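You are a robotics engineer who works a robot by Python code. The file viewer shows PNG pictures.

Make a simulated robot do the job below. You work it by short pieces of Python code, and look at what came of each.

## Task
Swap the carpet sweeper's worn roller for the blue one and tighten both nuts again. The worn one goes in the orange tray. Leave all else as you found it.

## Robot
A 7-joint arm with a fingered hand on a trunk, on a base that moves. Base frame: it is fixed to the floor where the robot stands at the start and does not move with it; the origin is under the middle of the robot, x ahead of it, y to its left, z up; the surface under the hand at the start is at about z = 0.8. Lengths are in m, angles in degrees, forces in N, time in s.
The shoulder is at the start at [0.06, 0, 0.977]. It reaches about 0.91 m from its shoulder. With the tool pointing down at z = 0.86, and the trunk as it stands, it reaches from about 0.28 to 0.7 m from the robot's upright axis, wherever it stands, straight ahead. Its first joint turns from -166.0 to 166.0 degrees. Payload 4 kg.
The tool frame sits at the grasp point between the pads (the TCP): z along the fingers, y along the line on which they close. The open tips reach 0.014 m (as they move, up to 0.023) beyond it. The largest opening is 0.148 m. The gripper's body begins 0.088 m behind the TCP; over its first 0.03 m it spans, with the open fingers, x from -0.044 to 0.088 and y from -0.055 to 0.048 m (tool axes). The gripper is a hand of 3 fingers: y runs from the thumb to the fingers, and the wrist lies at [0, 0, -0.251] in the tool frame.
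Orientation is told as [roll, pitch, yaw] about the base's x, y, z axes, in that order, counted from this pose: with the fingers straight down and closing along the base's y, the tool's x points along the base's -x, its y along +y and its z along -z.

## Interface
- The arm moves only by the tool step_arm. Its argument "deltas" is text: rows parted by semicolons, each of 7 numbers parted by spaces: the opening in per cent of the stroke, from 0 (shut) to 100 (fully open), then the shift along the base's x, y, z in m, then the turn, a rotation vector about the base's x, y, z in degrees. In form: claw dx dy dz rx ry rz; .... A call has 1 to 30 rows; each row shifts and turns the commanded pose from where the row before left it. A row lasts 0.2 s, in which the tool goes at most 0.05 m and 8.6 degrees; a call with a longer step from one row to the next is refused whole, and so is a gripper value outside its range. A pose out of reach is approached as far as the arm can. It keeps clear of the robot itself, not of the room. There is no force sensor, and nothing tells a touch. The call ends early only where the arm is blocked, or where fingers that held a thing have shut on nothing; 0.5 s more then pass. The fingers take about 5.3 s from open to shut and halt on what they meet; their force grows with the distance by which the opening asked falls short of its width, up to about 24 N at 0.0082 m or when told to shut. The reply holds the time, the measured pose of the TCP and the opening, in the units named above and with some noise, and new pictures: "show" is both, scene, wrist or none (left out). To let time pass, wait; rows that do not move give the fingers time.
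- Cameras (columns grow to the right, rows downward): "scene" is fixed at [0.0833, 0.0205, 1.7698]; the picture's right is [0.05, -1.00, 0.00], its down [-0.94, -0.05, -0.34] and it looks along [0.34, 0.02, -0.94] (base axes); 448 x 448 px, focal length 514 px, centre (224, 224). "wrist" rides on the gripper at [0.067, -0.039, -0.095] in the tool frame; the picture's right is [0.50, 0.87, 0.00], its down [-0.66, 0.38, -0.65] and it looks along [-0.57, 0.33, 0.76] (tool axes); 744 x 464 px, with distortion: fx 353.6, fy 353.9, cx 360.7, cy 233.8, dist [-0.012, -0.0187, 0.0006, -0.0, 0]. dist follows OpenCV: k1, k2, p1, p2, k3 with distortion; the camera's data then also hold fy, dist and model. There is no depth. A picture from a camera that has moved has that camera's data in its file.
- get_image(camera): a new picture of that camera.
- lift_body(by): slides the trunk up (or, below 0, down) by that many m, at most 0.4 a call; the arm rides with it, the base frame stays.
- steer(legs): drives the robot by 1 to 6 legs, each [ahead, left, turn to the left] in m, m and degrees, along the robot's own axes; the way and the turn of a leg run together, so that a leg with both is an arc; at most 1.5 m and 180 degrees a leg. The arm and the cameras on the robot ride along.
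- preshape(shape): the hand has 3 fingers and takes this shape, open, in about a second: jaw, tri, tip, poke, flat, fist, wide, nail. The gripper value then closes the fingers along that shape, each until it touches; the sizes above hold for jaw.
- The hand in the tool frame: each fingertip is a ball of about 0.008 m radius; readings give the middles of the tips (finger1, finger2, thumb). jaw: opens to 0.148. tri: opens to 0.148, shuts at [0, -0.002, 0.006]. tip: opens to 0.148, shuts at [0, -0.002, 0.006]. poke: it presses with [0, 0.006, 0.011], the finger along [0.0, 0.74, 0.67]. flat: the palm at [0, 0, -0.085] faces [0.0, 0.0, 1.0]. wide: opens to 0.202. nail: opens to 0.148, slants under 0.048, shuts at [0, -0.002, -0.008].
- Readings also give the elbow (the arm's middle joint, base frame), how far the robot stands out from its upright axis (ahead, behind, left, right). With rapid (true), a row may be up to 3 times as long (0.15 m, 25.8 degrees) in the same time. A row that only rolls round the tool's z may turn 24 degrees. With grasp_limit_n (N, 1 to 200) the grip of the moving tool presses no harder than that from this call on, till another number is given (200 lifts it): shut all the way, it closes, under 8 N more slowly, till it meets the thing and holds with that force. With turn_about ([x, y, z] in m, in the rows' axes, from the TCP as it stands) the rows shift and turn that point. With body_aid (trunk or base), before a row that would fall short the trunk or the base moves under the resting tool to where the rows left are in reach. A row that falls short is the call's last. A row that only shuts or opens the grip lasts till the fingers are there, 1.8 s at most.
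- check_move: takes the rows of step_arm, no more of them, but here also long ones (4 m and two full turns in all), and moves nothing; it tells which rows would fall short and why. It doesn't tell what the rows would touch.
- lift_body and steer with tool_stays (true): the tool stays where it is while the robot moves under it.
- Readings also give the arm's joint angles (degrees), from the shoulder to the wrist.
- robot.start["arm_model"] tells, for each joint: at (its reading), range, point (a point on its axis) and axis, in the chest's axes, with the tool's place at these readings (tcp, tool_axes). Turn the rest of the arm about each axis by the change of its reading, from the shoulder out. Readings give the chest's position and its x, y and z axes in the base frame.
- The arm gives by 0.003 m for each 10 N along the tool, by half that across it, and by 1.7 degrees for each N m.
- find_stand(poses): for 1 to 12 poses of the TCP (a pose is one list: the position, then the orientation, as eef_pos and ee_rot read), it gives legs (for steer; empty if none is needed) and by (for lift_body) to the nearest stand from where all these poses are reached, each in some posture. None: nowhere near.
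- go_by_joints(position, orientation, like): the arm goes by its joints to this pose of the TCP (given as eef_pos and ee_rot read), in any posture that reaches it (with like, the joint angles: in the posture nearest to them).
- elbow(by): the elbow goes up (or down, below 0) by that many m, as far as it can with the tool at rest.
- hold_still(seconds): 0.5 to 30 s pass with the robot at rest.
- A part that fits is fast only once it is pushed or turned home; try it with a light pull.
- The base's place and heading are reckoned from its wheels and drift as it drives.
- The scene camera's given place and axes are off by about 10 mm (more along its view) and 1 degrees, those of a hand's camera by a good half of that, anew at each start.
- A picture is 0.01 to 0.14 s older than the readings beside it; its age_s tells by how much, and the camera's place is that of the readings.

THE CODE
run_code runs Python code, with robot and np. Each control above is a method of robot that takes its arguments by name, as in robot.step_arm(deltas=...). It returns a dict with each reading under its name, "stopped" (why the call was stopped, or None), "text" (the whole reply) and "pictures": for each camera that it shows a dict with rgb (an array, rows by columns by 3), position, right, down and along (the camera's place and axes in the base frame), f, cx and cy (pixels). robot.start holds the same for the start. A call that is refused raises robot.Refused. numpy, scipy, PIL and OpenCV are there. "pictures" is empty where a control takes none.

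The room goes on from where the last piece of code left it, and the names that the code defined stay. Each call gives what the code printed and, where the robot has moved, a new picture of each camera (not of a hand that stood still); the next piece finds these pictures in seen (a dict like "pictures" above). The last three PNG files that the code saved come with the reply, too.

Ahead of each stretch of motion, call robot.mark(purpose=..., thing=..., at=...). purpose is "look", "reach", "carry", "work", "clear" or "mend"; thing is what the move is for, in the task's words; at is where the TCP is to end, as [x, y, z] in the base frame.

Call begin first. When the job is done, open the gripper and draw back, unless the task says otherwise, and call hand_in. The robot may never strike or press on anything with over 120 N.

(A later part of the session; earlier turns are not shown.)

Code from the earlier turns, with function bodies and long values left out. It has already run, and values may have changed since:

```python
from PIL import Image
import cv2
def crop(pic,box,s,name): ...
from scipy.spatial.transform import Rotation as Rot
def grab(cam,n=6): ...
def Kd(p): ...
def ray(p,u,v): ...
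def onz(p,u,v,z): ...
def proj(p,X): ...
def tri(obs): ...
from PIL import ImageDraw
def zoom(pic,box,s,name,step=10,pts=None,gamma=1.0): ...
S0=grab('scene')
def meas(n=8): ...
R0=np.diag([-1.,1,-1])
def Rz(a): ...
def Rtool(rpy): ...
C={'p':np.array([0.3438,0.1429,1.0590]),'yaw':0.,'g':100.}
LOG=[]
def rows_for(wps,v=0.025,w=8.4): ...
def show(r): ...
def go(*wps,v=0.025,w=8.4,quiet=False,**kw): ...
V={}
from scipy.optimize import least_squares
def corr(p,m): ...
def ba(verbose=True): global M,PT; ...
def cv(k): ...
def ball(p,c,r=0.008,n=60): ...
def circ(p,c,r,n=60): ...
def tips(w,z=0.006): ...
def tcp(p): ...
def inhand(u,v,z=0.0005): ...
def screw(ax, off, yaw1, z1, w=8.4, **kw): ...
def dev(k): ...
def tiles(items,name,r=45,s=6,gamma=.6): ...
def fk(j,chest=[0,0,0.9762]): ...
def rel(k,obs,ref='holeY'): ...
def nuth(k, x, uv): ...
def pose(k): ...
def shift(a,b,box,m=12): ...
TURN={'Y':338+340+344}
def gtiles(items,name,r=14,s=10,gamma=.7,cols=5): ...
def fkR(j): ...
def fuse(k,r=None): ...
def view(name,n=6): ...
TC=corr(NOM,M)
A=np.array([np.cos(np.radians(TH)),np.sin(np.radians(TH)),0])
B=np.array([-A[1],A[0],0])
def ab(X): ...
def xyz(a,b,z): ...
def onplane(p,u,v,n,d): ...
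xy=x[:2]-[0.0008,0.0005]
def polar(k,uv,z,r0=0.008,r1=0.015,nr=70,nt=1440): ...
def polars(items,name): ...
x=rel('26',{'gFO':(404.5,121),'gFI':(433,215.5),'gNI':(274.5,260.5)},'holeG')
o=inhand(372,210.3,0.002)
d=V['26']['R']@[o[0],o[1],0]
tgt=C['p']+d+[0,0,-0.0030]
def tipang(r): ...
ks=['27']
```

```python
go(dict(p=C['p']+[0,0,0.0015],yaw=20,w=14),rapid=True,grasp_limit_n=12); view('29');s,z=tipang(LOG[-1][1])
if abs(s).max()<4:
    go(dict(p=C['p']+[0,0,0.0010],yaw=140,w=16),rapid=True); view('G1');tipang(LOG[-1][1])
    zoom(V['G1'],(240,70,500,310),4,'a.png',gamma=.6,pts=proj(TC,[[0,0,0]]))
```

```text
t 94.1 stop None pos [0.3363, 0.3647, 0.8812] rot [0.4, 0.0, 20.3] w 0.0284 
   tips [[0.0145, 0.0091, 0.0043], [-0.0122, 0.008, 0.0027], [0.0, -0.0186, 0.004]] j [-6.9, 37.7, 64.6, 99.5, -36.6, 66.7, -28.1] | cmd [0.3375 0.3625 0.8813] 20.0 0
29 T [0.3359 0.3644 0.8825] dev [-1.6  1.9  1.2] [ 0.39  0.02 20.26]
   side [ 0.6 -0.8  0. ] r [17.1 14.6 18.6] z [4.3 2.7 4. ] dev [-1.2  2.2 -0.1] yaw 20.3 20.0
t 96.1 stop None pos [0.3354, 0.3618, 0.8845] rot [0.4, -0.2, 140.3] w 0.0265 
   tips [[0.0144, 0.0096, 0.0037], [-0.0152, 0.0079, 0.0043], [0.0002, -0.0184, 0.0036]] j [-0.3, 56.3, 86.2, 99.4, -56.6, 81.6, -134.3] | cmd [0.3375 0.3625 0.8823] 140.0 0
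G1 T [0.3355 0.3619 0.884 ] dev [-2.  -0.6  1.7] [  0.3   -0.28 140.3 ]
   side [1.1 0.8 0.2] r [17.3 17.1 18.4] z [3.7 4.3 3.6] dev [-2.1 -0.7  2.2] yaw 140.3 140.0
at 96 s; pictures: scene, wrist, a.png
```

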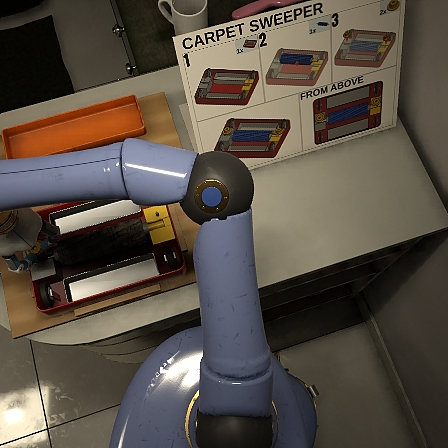

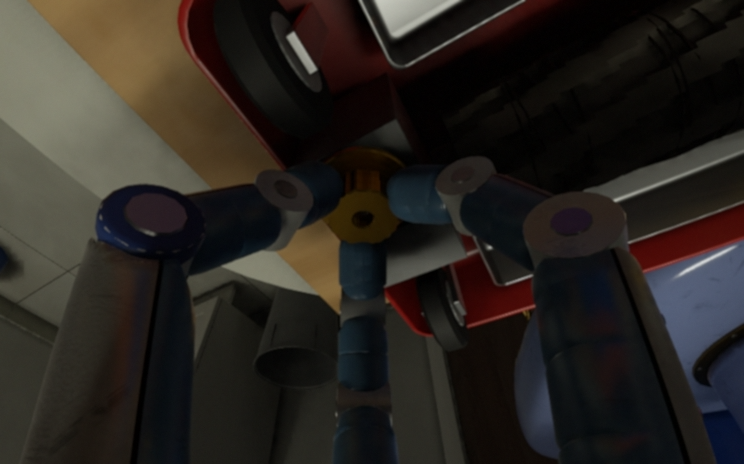

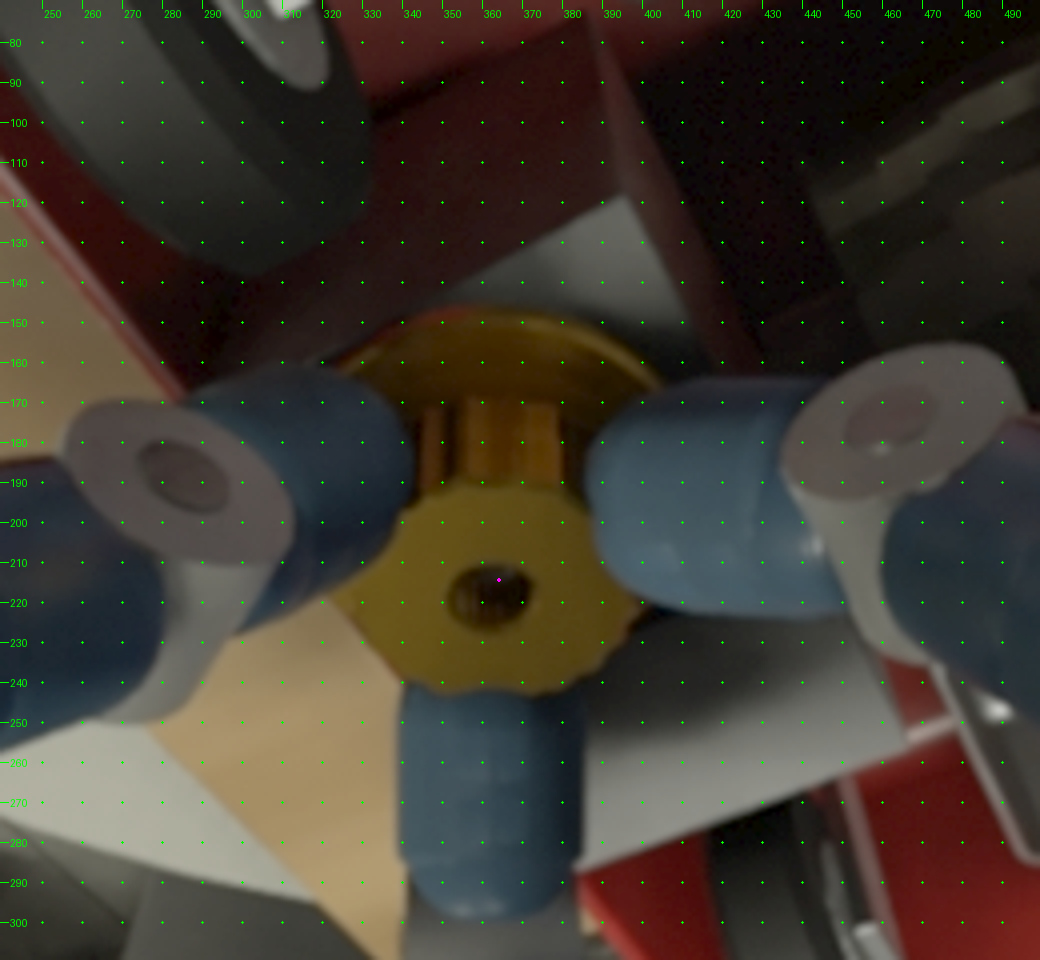

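```python
def findhole(k,c0=(364,214),m=18,s=1.0):
    a=V[k]['rgb'].astype(np.float32);y=np.log(np.clip(a[...,0]-a[...,2],0,None)+6)
    U=3;R=int(m+18);sub=cv2.getRectSubPix(y,(2*R+1,2*R+1),(float(c0[0]),float(c0[1])));sub=cv2.resize(sub,None,fx=U,fy=U,interpolation=cv2.INTER_LINEAR)
    n=17*U;yy,xx=np.mgrid[-n:n+1,-n:n+1]/U;rho=np.hypot(xx/(10.6*s),yy/(8.4*s))
    o=((rho>1.08)&(rho<1.5)).astype(np.float32);i=((rho<0.98)&(rho>0.4)).astype(np.float32);K=o/o.sum()-i/i.sum()
    r=cv2.filter2D(sub,-1,K)[n:-n,n:-n];j,i=np.unravel_index(r.argmax(),r.shape)
    return np.array([c0[0]+(i-(r.shape[1]-1)/2)/U,c0[1]+(j-(r.shape[0]-1)/2)/U]),float(r.max())
for k in ['4','5','6','7','8','9','10','11','12','13','14','e4','e5','17','19','23','24','26','27','29','G1']: print(k,findhole(k))
print(LOG[-1][1]['elbow'])
```

```text
4 (array([367., 214.]), 1.1035925149917603)
5 (array([367.6667, 214.    ]), 1.007511854171753)
6 (array([359.    , 233.3333]), 0.4524573087692261)
7 (array([377.    , 208.3333]), 0.6659889221191406)
8 (array([376.3333, 210.3333]), 1.56667160987854)
9 (array([359.6667, 219.3333]), 1.0375853776931763)
10 (array([362.6667, 216.3333]), 0.8954286575317383)
11 (array([363.6667, 215.    ]), 0.4510568082332611)
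12 (array([363.6667, 216.    ]), 1.3417301177978516)
13 (array([364.6667, 215.6667]), 0.9068193435668945)
14 (array([365.3333, 215.3333]), 1.4363542795181274)
e4 (array([366.    , 213.6667]), 1.4614393711090088)
e5 (array([365.3333, 211.6667]), 1.5056203603744507)
17 (array([365.6667, 212.3333]), 0.6268585324287415)
19 (array([365.6667, 210.6667]), 0.7661256194114685)
23 (array([364.    , 214.3333]), 1.091504454612732)
24 (array([365.6667, 214.6667]), 1.0260220766067505)
26 (array([371.6667, 210.    ]), 0.8145126700401306)
27 (array([361.6667, 213.    ]), 0.3764451742172241)
29 (array([364.6667, 214.    ]), 1.1059266328811646)
G1 (array([362.    , 218.6667]), 0.903145968914032)
[0.3431, 0.039, 1.1628]
at 96 s; pictures: none, as the robot has not moved
```

```python
def regrip(k,ztop,dz=0.0003,force=12):
    # from the open view k: centre on the nut, whose top is at ztop, and shut
    uv,sc=findhole(k);T=V[k]['T'];X=onz(cv(k),*uv,ztop);d=X+[0,0,dz]-T
    print('   hole',uv,round(sc,2),'nut',X,'corr',(d*1000).round(1))
    if sc<0.6 or np.abs(d).max()>0.004: return False
    go(dict(p=C['p']+0.8*d,g=0,n=1),dict(g=0),grasp_limit_n=force,quiet=True);s,z=tipang(LOG[-1][1])
    return abs(s).max()<4 and z.min()>1.5
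ztop=0.8849;TURN['G']=340
for i in range(2,5):
    go(dict(g=24,p=C['p']+[0,0,0.0005 if i==2 else 0],n=1),dict(g=24),dict(yaw=-200,w=23.9),quiet=True);view('Go%d'%i,3)
    if not regrip('Go%d'%i,ztop): print('check');break
    go(dict(p=C['p']+[0,0,0.0013],yaw=150,w=16),rapid=True);view('G%d'%i);s,z=tipang(LOG[-1][1]);TURN['G']+=350;ztop+=0.0012
    uv,sc=findhole('G%d'%i);print('   hole',uv,sc)
    if abs(s).max()>4 or z.min()<1.5 or np.abs(uv-[364,214]).max()>7: print('check');break
zoom(V[list(V)[-1]],(240,70,500,310),4,'a.png',gamma=.6,pts=proj(TC,[[0,0,0]]))
```

```text
Go2 T [0.337  0.3622 0.8852] dev [-0.5 -0.3  2.4] [ -0.09  -0.08 160.22]
   hole [362.6667 219.6667] 0.96 nut [0.3344 0.3623 0.8849] corr [-2.6  0.1 -0. ]
   side [ 0.6 -0.4  0.2] r [19.4 19.5 18.9] z [7.4 6.3 6.8] dev [ 0.  -1.1  2.9] yaw 160.6 160.0
t 106.6 stop None pos [0.3349, 0.3619, 0.8862] rot [0.3, -0.1, 150.4] w 0.0185 
   tips [[0.0152, 0.0124, 0.0069], [-0.0187, 0.0097, 0.0075], [-0.0002, -0.017, 0.0063]] j [-0.4, 57.5, 87.6, 99.2, -57.8, 83.3, -143.5] | cmd [0.3354 0.3626 0.8841] 150.0 0
G2 T [0.3352 0.3623 0.8864] dev [-0.2 -0.2  2.3] [  0.31  -0.09 150.38]
   side [ 3.1  0.9 -0.2] r [19.6 21.1 17. ] z [6.9 7.5 6.3] dev [-0.5 -0.7  2.1] yaw 150.4 150.0
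   hole [363.3333 217.3333] 0.9286494851112366
Go3 T [0.3348 0.3617 0.8859] dev [-0.6 -0.8  1.8] [ -0.09  -0.27 160.2 ]
   hole [362.6667 215.3333] 0.95 nut [0.3345 0.3623 0.8861] corr [-0.3  0.5  0.5]
   side [0.3 0.6 0.2] r [17.4 16.2 17.1] z [5.5 6.2 6.3] dev [-0.8 -0.8  1.6] yaw 160.4 160.0
t 118.1 stop None pos [0.3339, 0.3633, 0.8875] rot [0.0, -0.1, 150.6] w 0.0183 
   tips [[0.0149, 0.0089, 0.0055], [-0.0143, 0.0076, 0.0062], [0.0002, -0.0171, 0.0063]] j [-0.3, 56.8, 87.5, 99.4, -57.4, 82.7, -143.8] | cmd [0.3352 0.363  0.8858] 150.0 0
G3 T [0.3343 0.3631 0.8876] dev [-0.9  0.1  1.8] [ -0.02  -0.06 150.61]
   side [0.3 0.6 0.2] r [17.4 16.2 17.1] z [5.5 6.2 6.3] dev [-1.3  0.3  1.7] yaw 150.6 150.0
   hole [365.     213.6667] 0.7449284791946411
Go4 T [0.3346 0.3625 0.8884] dev [-0.6 -0.5  2.6] [ -0.08   0.09 160.41]
   hole [364.3333 212.    ] 0.98 nut [0.3348 0.3625 0.8873] corr [ 0.2  0.  -0.8]
   side [ 0.4  0.6 -0.4] r [16.9 17.3 18. ] z [6.  6.3 6. ] dev [-1.2 -0.   2.5] yaw 160.4 160.0
t 130.0 stop None pos [0.3347, 0.3627, 0.8894] rot [-0.1, 0.1, 151.0] w 0.0173 
   tips [[0.0144, 0.0088, 0.006], [-0.0153, 0.0081, 0.0063], [-0.0004, -0.018, 0.006]] j [-0.2, 56.9, 87.9, 99.4, -57.7, 83.0, -144.0] | cmd [0.3354 0.363  0.8864] 150.0 0
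G4 T [0.3349 0.3629 0.8895] dev [-0.5 -0.1  3.1] [ -0.17   0.12 150.99]
   side [ 0.4  0.6 -0.4] r [16.9 17.3 18. ] z [6.  6.3 6. ] dev [-0.7 -0.3  3. ] yaw 151.0 150.0
   hole [364.3333 212.6667] 0.6709283590316772
at 130 s; pictures: scene, wrist, a.png
```

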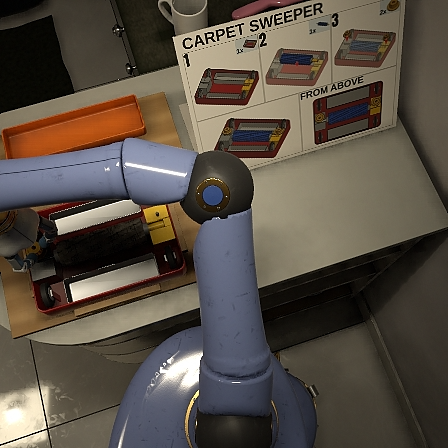

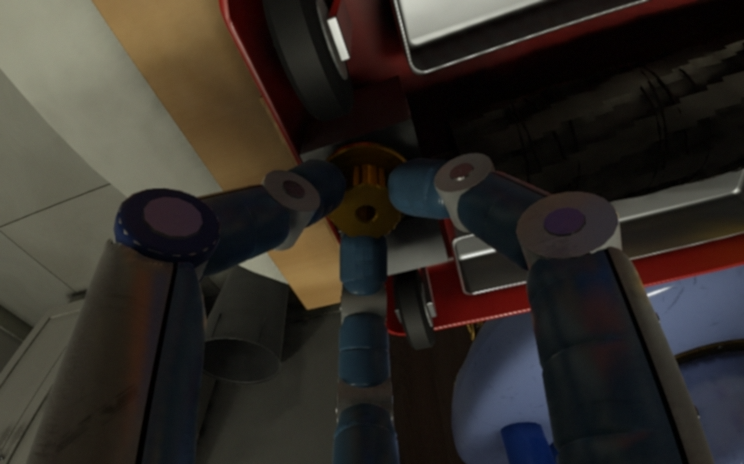

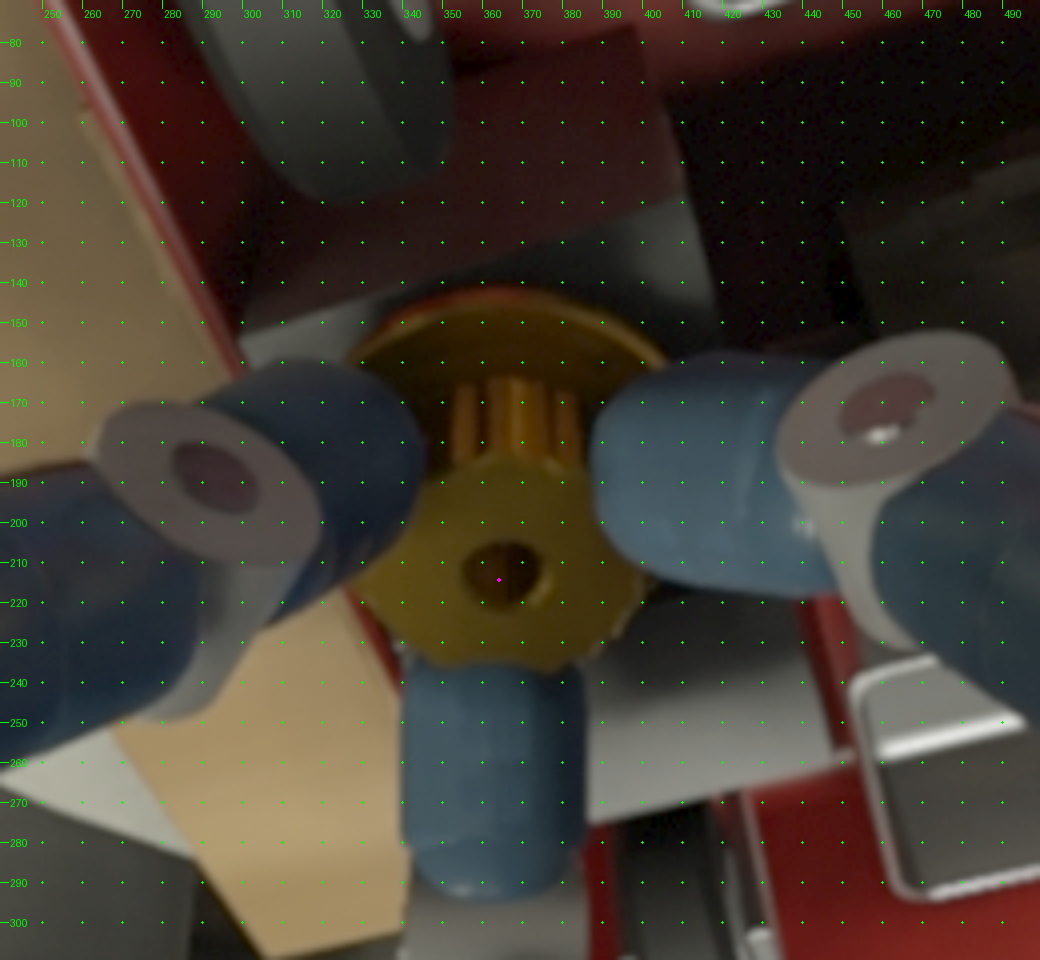

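```python
go(dict(g=24),dict(yaw=-200,w=23.9),quiet=True);view('Go5',6)
for a,b in [('Go3','Go4'),('Go4','Go5')]: print(shift(a,b,(415,255,450,290)),shift(a,b,(350,200,380,225)))
if regrip('Go5',ztop):
    go(dict(p=C['p']+[0,0,0.0025],yaw=-90,w=16),rapid=True);view('G5');tipang(LOG[-1][1]);TURN['G']+=110
zoom(V['Go5'],(240,70,500,310),4,'a.png',gamma=.6,pts=proj(TC,[[0,0,0]]))
zoom(V[list(V)[-1]],(190,70,470,310),4,'b.png',gamma=.6,pts=proj(TC,[[0,0,0]]))
```

```text
Go5 T [0.3349 0.3624 0.8907] dev [-0.4 -0.6  4.3] [ -0.09  -0.24 160.66]
[-0.14 -2.75  0.98] [ 2.1  -4.69  0.92]
[-0.22 -2.57  0.98] [ 1.08 -1.46  0.98]
   hole [365.3333 210.6667] 0.89 nut [0.335  0.362  0.8885] corr [ 0.  -0.4 -1.9]
   side [-0.9 -0.5 -0.8] r [17.6 17.  17.8] z [5.8 6.1 6.1] dev [-0.4  0.3  3.7] yaw 160.5 160.0
t 137.5 stop None pos [0.3347, 0.3618, 0.8921] rot [-0.2, -0.1, -89.2] w 0.0185 
   tips [[0.0157, 0.008, 0.0058], [-0.0137, 0.0097, 0.0052], [-0.0002, -0.0171, 0.0059]] j [-22.1, 26.3, 39.9, 99.1, -18.7, 61.6, 67.3] | cmd [0.3354 0.3627 0.8874] -90.0 0
G5 T [0.3345 0.3621 0.8922] dev [-0.8 -0.6  4.7] [ -0.19  -0.06 -89.2 ]
   side [-0.9 -1.6 -0.2] r [17.6 16.8 17.1] z [5.8 5.2 5.9] dev [-0.7 -0.9  4.7] yaw -89.2 270.0
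at 138 s; pictures: scene, wrist, a.png, b.png
```

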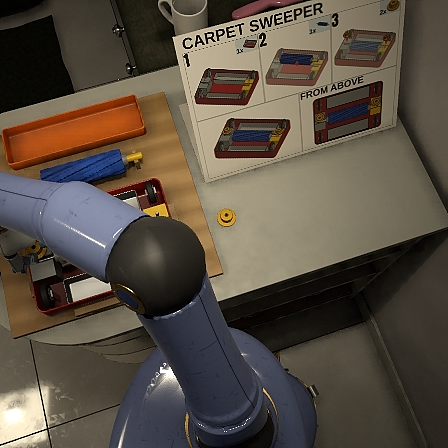

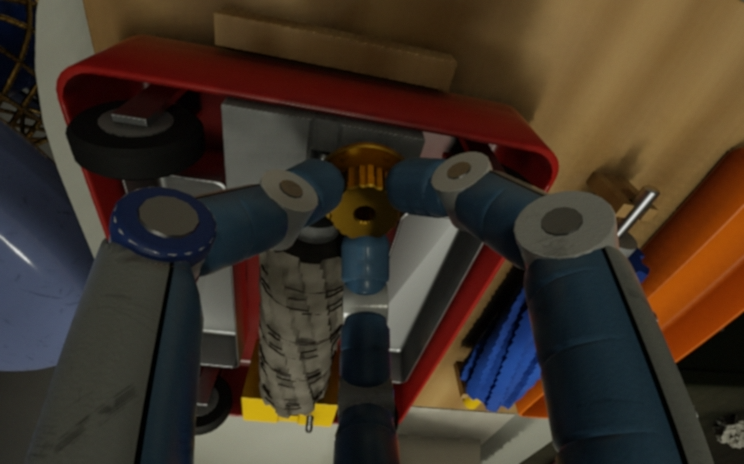

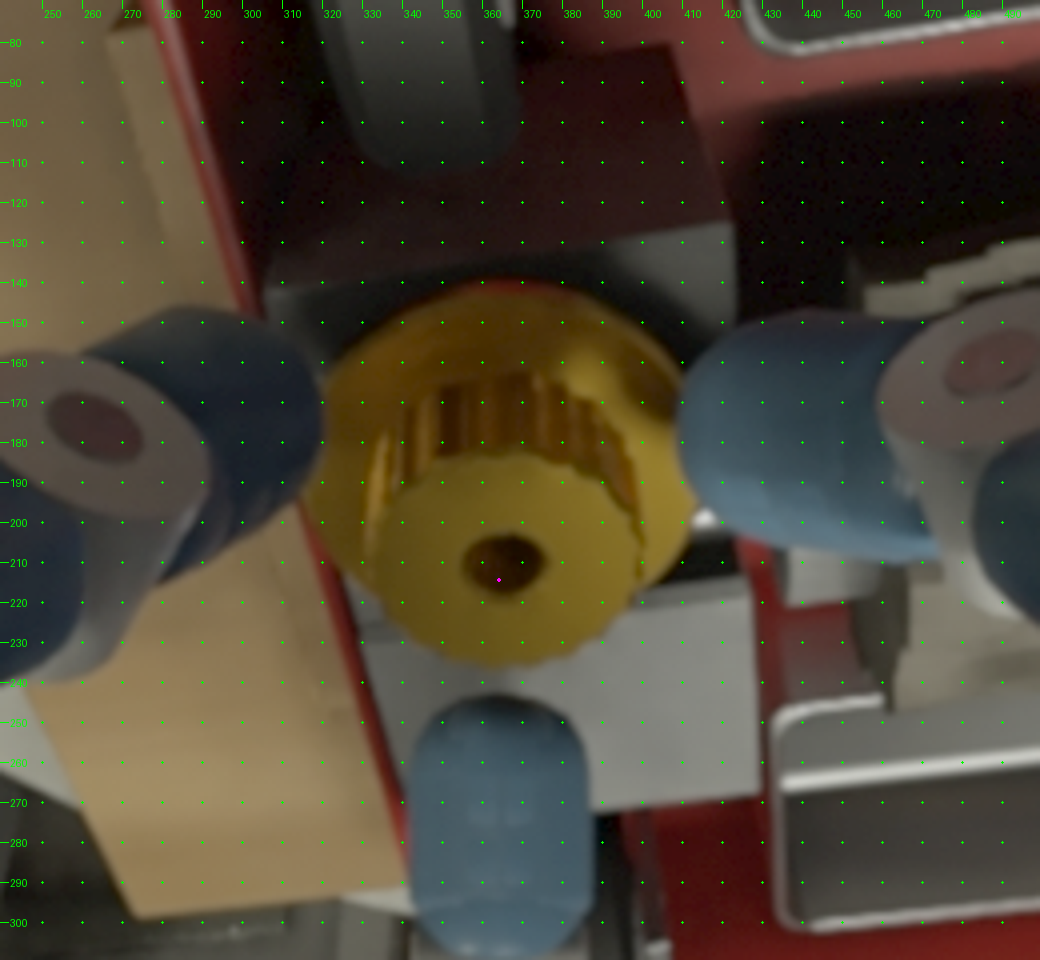

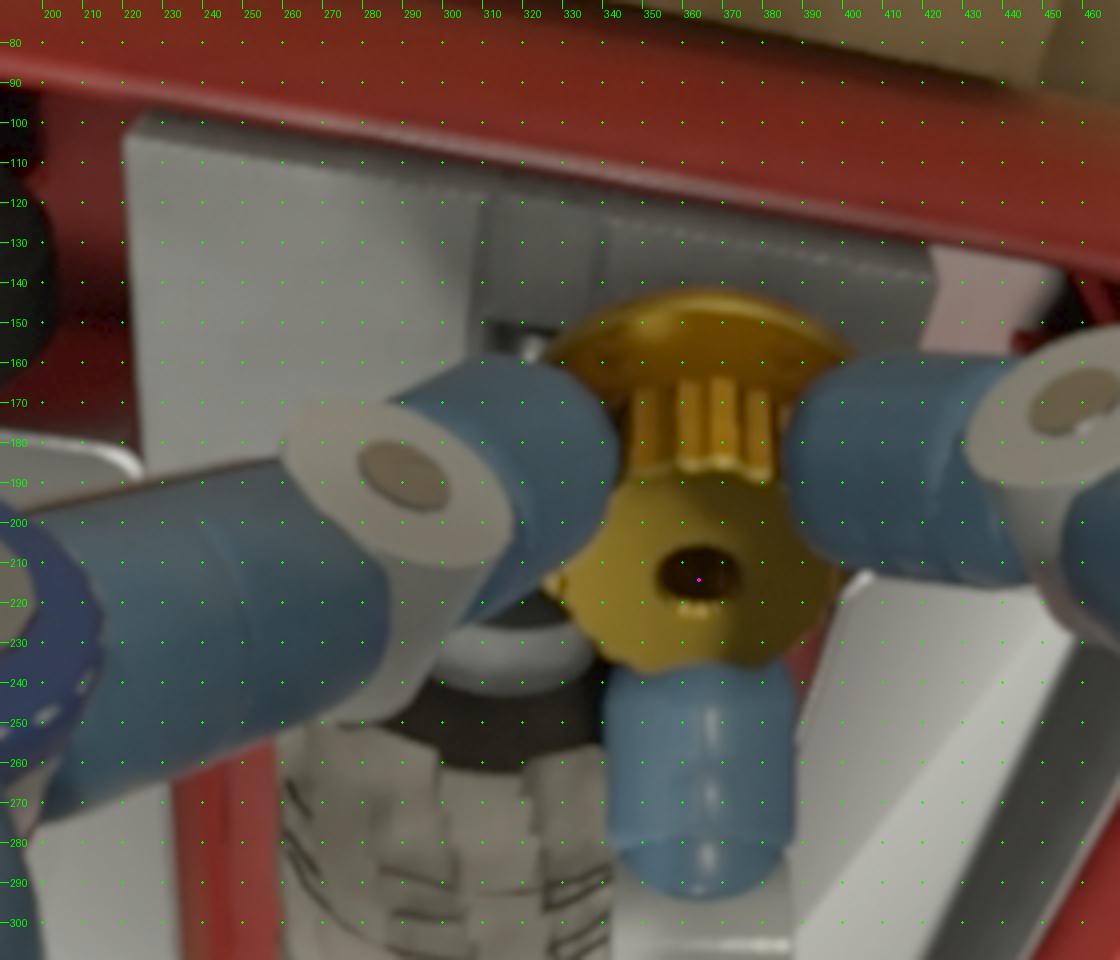

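```python
x=rel('Go5',{'gFO':(305.3,142),'gFI':(423,124.3),'gNI':(430,267.7)},'holeG');nuth('Go5',x,(365.3,210.7));GS=x.copy()
x=rel('G5',{'gNO':(220,103.5),'gFO':(423.5,139.5)},'holeG');nuth('G5',x,(364,214))
for a,b in [('28_1','G5')]:
    print('cleat',shift(a,b,(185,35,215,65),20),shift(a,b,(435,50,465,100),20),'corner',shift(a,b,(100,35,150,60),25))
a=np.vstack([V['28_1']['rgb'][:200,20:620],V['G5']['rgb'][:200,20:620]]);zoom(a,(0,0,600,400),2.5,'a.png',step=50,gamma=.7)
```

```text
Go5 holeG [ 0.3341  0.3616  0.883  -0.7214] minus tcp [-0.8398 -0.7514 -7.6616] res [-0.1  0.2  0.2 -0.1 -0.1 -0.2]
  nut up by 4.2 mm, miss 0.2
G5 holeG [ 0.3339  0.3617  0.882  -0.3539] minus tcp [ -0.6314  -0.3249 -10.1293] res [ 0.  0. -0.  0.]
  nut up by 9.9 mm, miss 0.6
cleat [17.1  -9.99  0.98] [ 2.92 -3.87  0.98] corner [14.22 -9.93  0.98]
at 138 s; pictures: a.png
```

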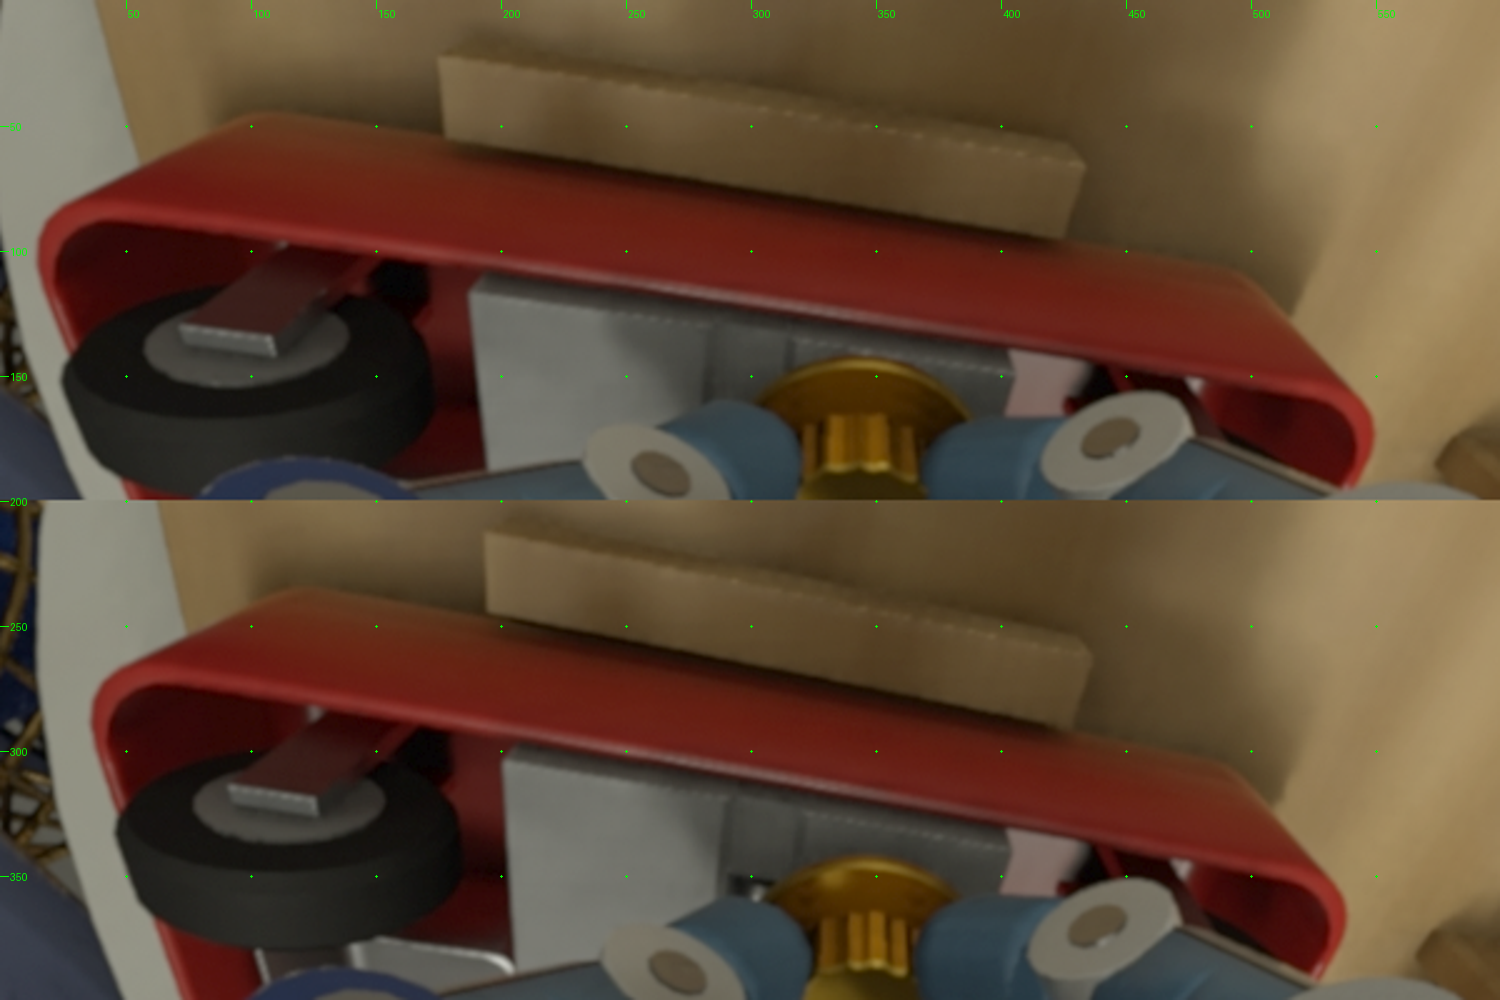

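```python
def sync(k):
    C['p']=V[k]['T'].copy();e=Rot.from_matrix(V[k]['R']@R0).as_euler('xyz',degrees=True)[2]
    C['yaw']+=(e-C['yaw']+180)%360-180
sync('G5')
PG=xyz(0.35,-0.134,0)[:2];print(PG)
robot.mark(purpose='carry',thing='nut from the grey block',at=[*PG,0.821])
go(dict(p=C['p']+[0,0,0.006],n=2),quiet=True);view('G6',3)
b=shift('G5','G6',(212,95,240,125),16);print(b,shift('G5','G6',(350,200,380,225)))
if b[0]>4:
    go(dict(p=C['p']+[0,0,0.022],n=2),dict(p=[0.345,0.32,0.945],yaw=-86),dict(p=[0.37,0.07,0.935],yaw=-74,v=.035),dict(p=[*(PG+[0,0.008]),0.895],yaw=-69.3),dict(p=[*PG,0.835])); view('G7')
    print(findhole('G7'))
```

```text
[ 0.3748 -0.0016]
G6 T [0.3347 0.3617 0.8977] dev [ 0.1 -0.3 -0.4] [  0.1    0.01 -89.43]
[ 4.51 -4.02  0.99] [0.03 0.05 1.  ]
t 142.7 stop None pos [0.3742, -0.002, 0.8359] rot [-0.2, 0.1, -69.6] w 0.02 
   tips [[0.0157, 0.008, 0.0058], [-0.0149, 0.0084, 0.006], [0.0008, -0.0165, 0.0051]] j [17.8, 7.2, 18.3, 132.4, -3.4, 41.0, -17.4] | cmd [ 0.3748 -0.0016  0.835 ] -69.3 0
G7 T [ 0.374  -0.0018  0.8353] dev [-0.8 -0.1  0.3] [ -0.17   0.1  -69.6 ]
(array([365.    , 213.3333]), 0.6502759456634521)
at 143 s; pictures: scene, wrist
```

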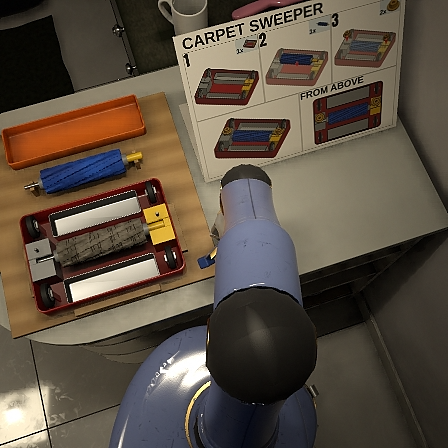

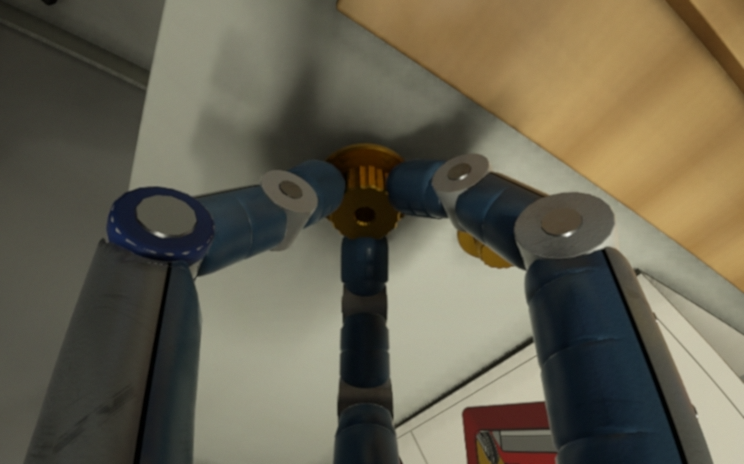

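```python
go(dict(p=[*PG,0.824],n=2),dict(p=[*PG,0.8192],n=2));view('G8',3)
robot.mark(purpose='clear',thing='nut from the grey block',at=[*PG,0.87])
go(dict(g=24));view('G9');print(findhole('G8'),findhole('G9'))
S4=grab('scene',12)
def ortho(c,z,a0,a1,b0,b1,s,name=None,gamma=.7):
    aa=np.arange(a1,a0,-1/s);bb=np.arange(b1,b0,-1/s)
    P=aa[:,None,None]*A+bb[None,:,None]*B+[0,0,z]
    q=proj(c,P.reshape(-1,3)).reshape(len(aa),len(bb),2).astype(np.float32)
    X=P-c['position'];bad=(X@c['along'])<0.55*np.linalg.norm(X,axis=-1);q[bad]=-9
    im=cv2.remap(c['rgb'],q[...,0],q[...,1],cv2.INTER_CUBIC);im=Image.fromarray((255*(im/255.)**gamma).astype(np.uint8));d=ImageDraw.Draw(im)
    for a in np.arange(np.ceil(a0*100),a1*100):
        d.text((0,(a1-a/100)*s-5),'%d'%a,fill=(0,255,0))
        for b in np.arange(np.ceil(b0*100),b1*100):
            x=(b1-b/100)*s;y=(a1-a/100)*s;d.ellipse([x-1,y-1,x+1,y+1],fill=(0,255,0))
    for b in np.arange(np.ceil(b0*100),b1*100): d.text(((b1-b/100)*s-5,0),'%d'%b,fill=(0,255,0))
    if name: im.save(name)
    return im
ortho(cv('0'),0.860,0.32,0.53,-0.04,0.26,5000,'a.png')
gtiles([('0',314,241),('1',472,228),('21',592,169),('6',727,95),('11',711,113),
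('0',502,264),('26',737,24),('28_1',668,194),('G5',654,190),('17',33,283)],'b.png',r=24,s=6)
zoom(S4,(0,80,230,345),5,'c.png',step=10,gamma=.8)
```

```text
t 143.7 stop None pos [0.3758, -0.0012, 0.8197] rot [-0.1, 0.0, -69.6] w 0.02 
   tips [[0.0157, 0.008, 0.0058], [-0.0149, 0.0084, 0.006], [0.0008, -0.0165, 0.0051]] j [17.1, 9.4, 18.1, 133.3, -4.8, 37.9, -15.9] | cmd [ 0.3748 -0.0016  0.8192] -69.3 0
G8 T [ 0.3752 -0.0007  0.8197] dev [0.4 1.  0.5] [ -0.07  -0.01 -69.6 ]
t 144.9 stop None pos [0.3756, -0.0012, 0.8201] rot [-0.1, 0.0, -69.6] w 0.0353 
   tips [[0.0231, 0.0119, 0.0063], [-0.0224, 0.0128, 0.0055], [0.0002, -0.026, 0.0055]] j [17.2, 9.4, 18.1, 133.3, -4.7, 38.0, -16.0] | cmd [ 0.3748 -0.0016  0.8192] -69.3 24
G9 T [ 0.3749 -0.0008  0.8199] dev [0.1 0.8 0.7] [ -0.09   0.02 -69.63]
(array([365.6667, 213.3333]), 0.790702760219574) (array([365.3333, 210.3333]), 0.840388298034668)
at 145 s; pictures: scene, wrist, a.png, b.png, c.png
```

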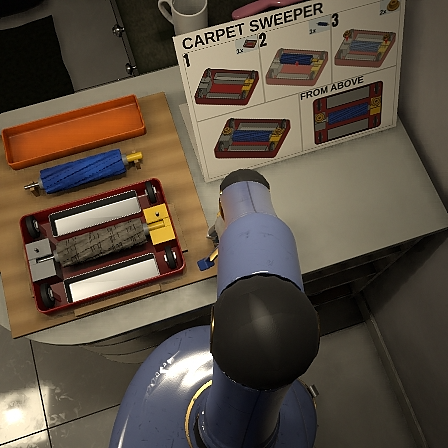

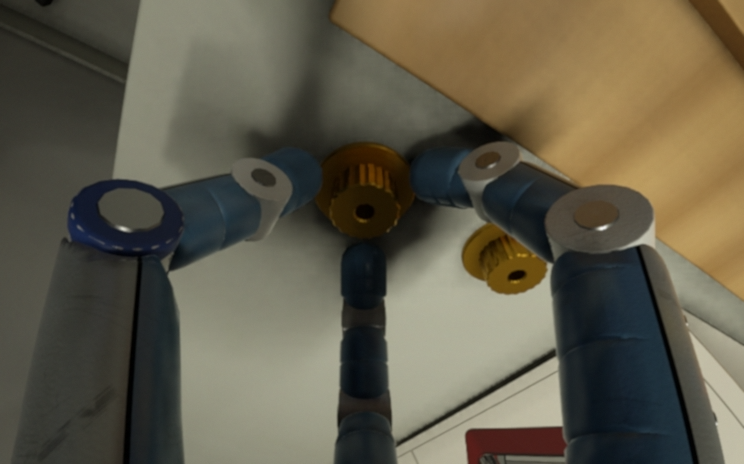

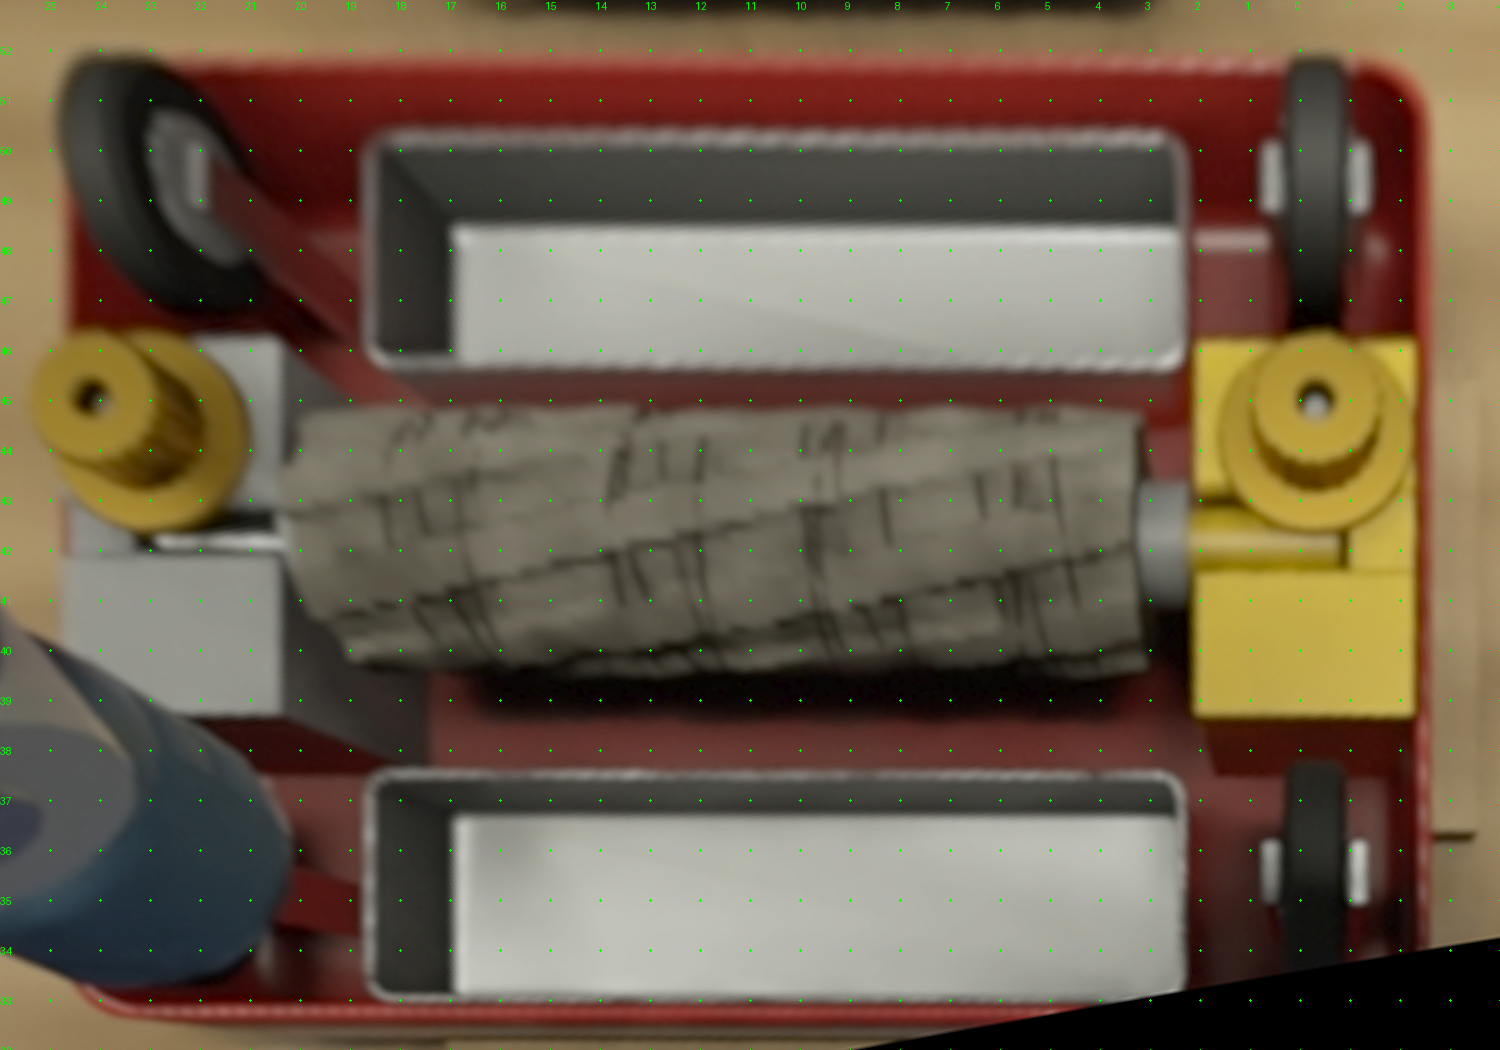

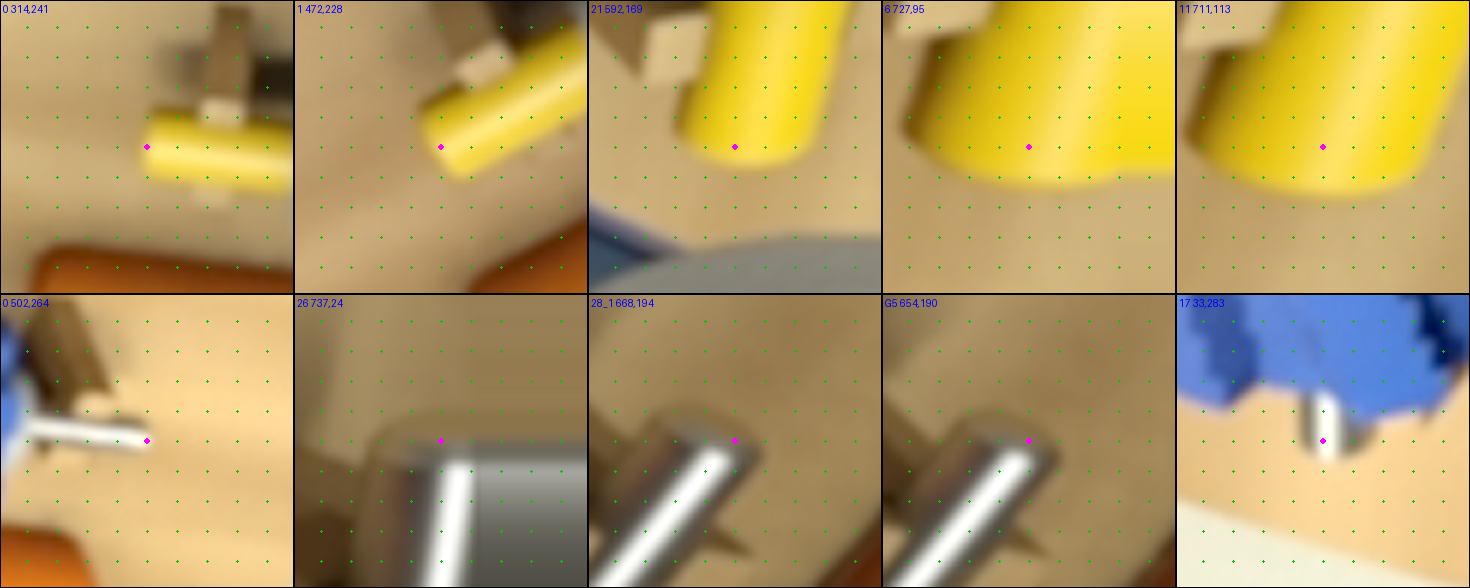

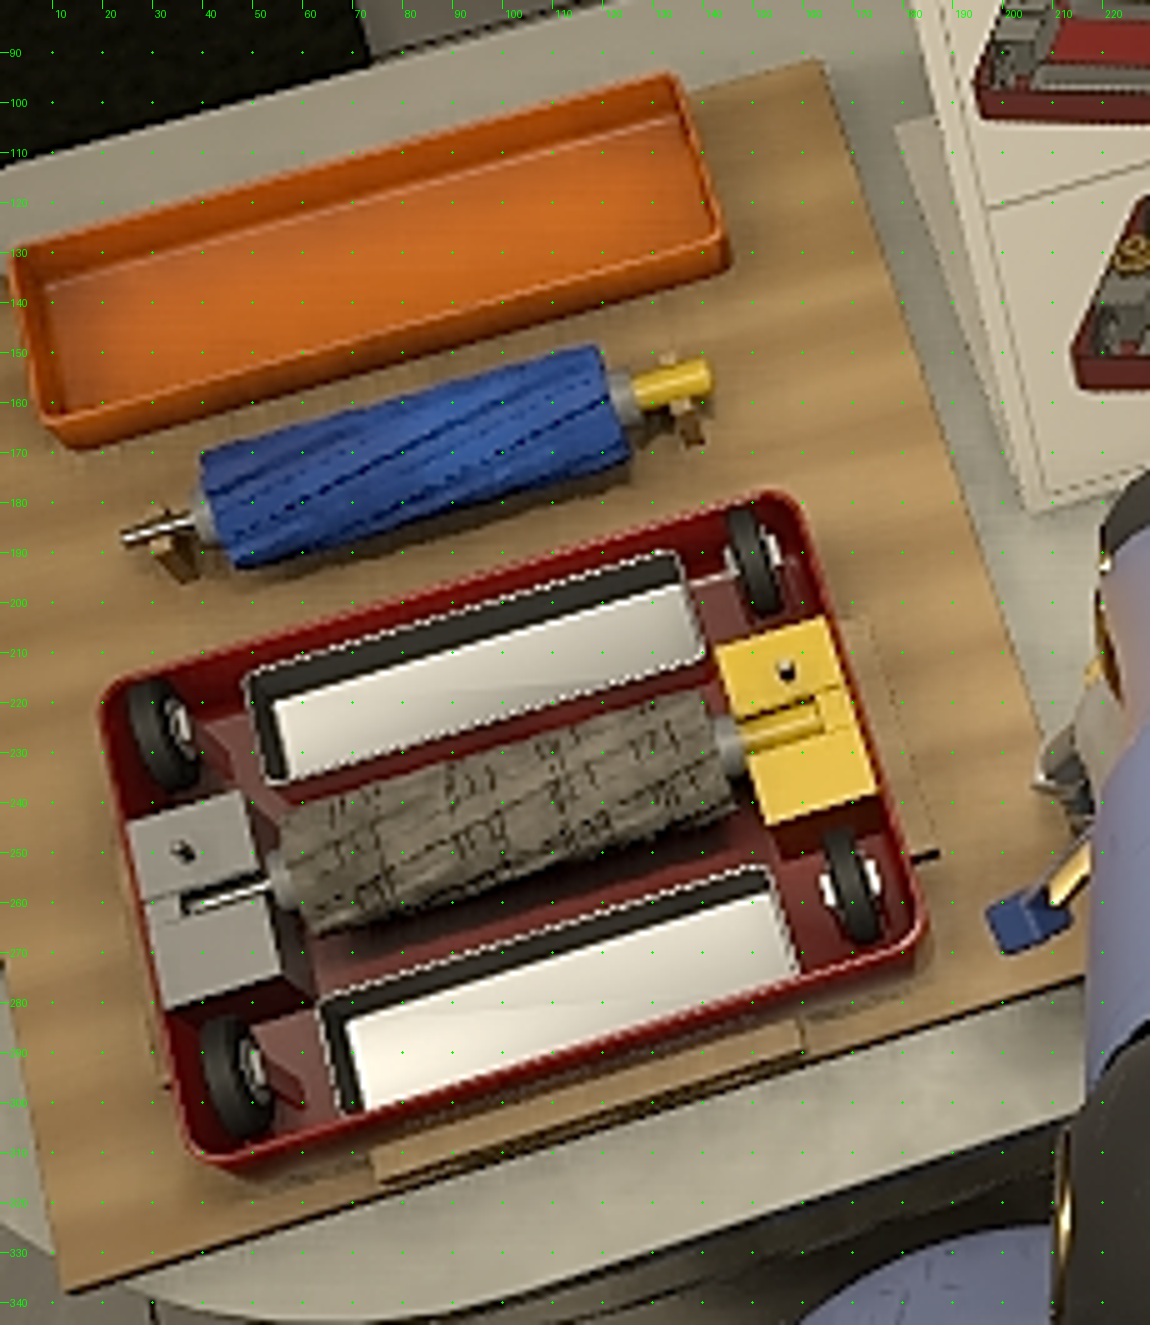

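```python
V['G9']['nut']=onz(cv('G9'),365.3,210.3,0.818);print(V['G9']['nut'],tri([(cv('G9'),517,275.5),(cv('20'),346.5,129.3)]))
bNL=tri([(cv('22'),295.5,279),(cv('0'),697.5,38.5),(cv('23'),274.5,306)]);print(bNL,ab(bNL[0]))
sp=[(PT['holeG'],(34.3,250.3)),(PT['gNI'],(56,276.3)),(PT['gFI'],(47.5,239.7)),(PT['gNO'],(32.5,283.5)),(PT['boardNR'],(224,273.3)),(bNL[0],(13.7,339.3)),(PT['card'],(206.5,182)),
(PT['FI']+[.0015,-.001,0],(143,209.8)),(PT['FO']+[.0015,-.001,0],(165,203.2)),(PT['NO']+[.0015,-.001,0],(175.8,238.3)),(PT['NI']+[.0015,-.001,0],(153.6,245.6)),(PT['cardback'],(178.5,105))]
s=least_squares(lambda m:np.concatenate([m[:3]/.012,m[3:]/np.radians(1),(proj(corr(S0,m),[p for p,q in sp])-[q for p,q in sp]).ravel()/.5]),np.zeros(6),x_scale=.001)
MS=s.x;print(MS,(s.fun[6:]*.5).round(1))
cs=corr(S0,MS);c4=corr(S4,MS)
print('yellow tip',ab(tri([(cv('0'),313.5,241),(cv('1'),472,227.3),(cv('21'),593.5,167.5),(cv('11'),707.5,114),(cs,141.8,155)])[0]))
print('pin tip',ab(tri([(cv('28_1'),663,193),(cv('G5'),650,189),(c4,23.7,187.3)])[0]),ab(tri([(cv('0'),502.3,264),(cs,24,189.2),(cv('17'),34.5,282)])[0]))
print('tray rim NR',ab(tri([(cv('0'),292,273),(cv('1'),481,269),(cs,144.2,126.8),(cv('21'),677,176.5)])[0]))
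ims=[ortho(c,0.843,0.52,0.75,-0.06,0.28,3000) for c in (cv('0'),cs,c4)]
for i,im in enumerate(ims): im.save('o%d.png'%i)
```

```text
[ 0.3748 -0.0003  0.818 ] (array([0.4374, 0.0267, 0.8198]), [array([-1.3,  0.3]), array([0.9, 0.3])])
(array([0.1819, 0.3986, 0.8153]), [array([ 1.2, -0.8]), array([1.4, 0.1]), array([-0.3, -0.3])]) [0.3111 0.3086 0.8153]
[ 0.0141  0.0055  0.0159  0.0002 -0.0058  0.0077] [ 0.1 -0.1  0.5  0.1  0.7 -0.8  0.2  0.2 -0.  -0.3 -0.8  0.4 -0.6  0.
 -0.1  0.2 -0.1 -0.   0.1  0.4 -0.3  0.2  0.1 -0.3]
yellow tip [ 0.5814 -0.0076  0.8452]
pin tip [0.5835 0.2261 0.8454] [0.5815 0.2274 0.8453]
tray rim NR [ 0.6431 -0.0296  0.8429]
at 145 s; pictures: o0.png, o1.png, o2.png
```

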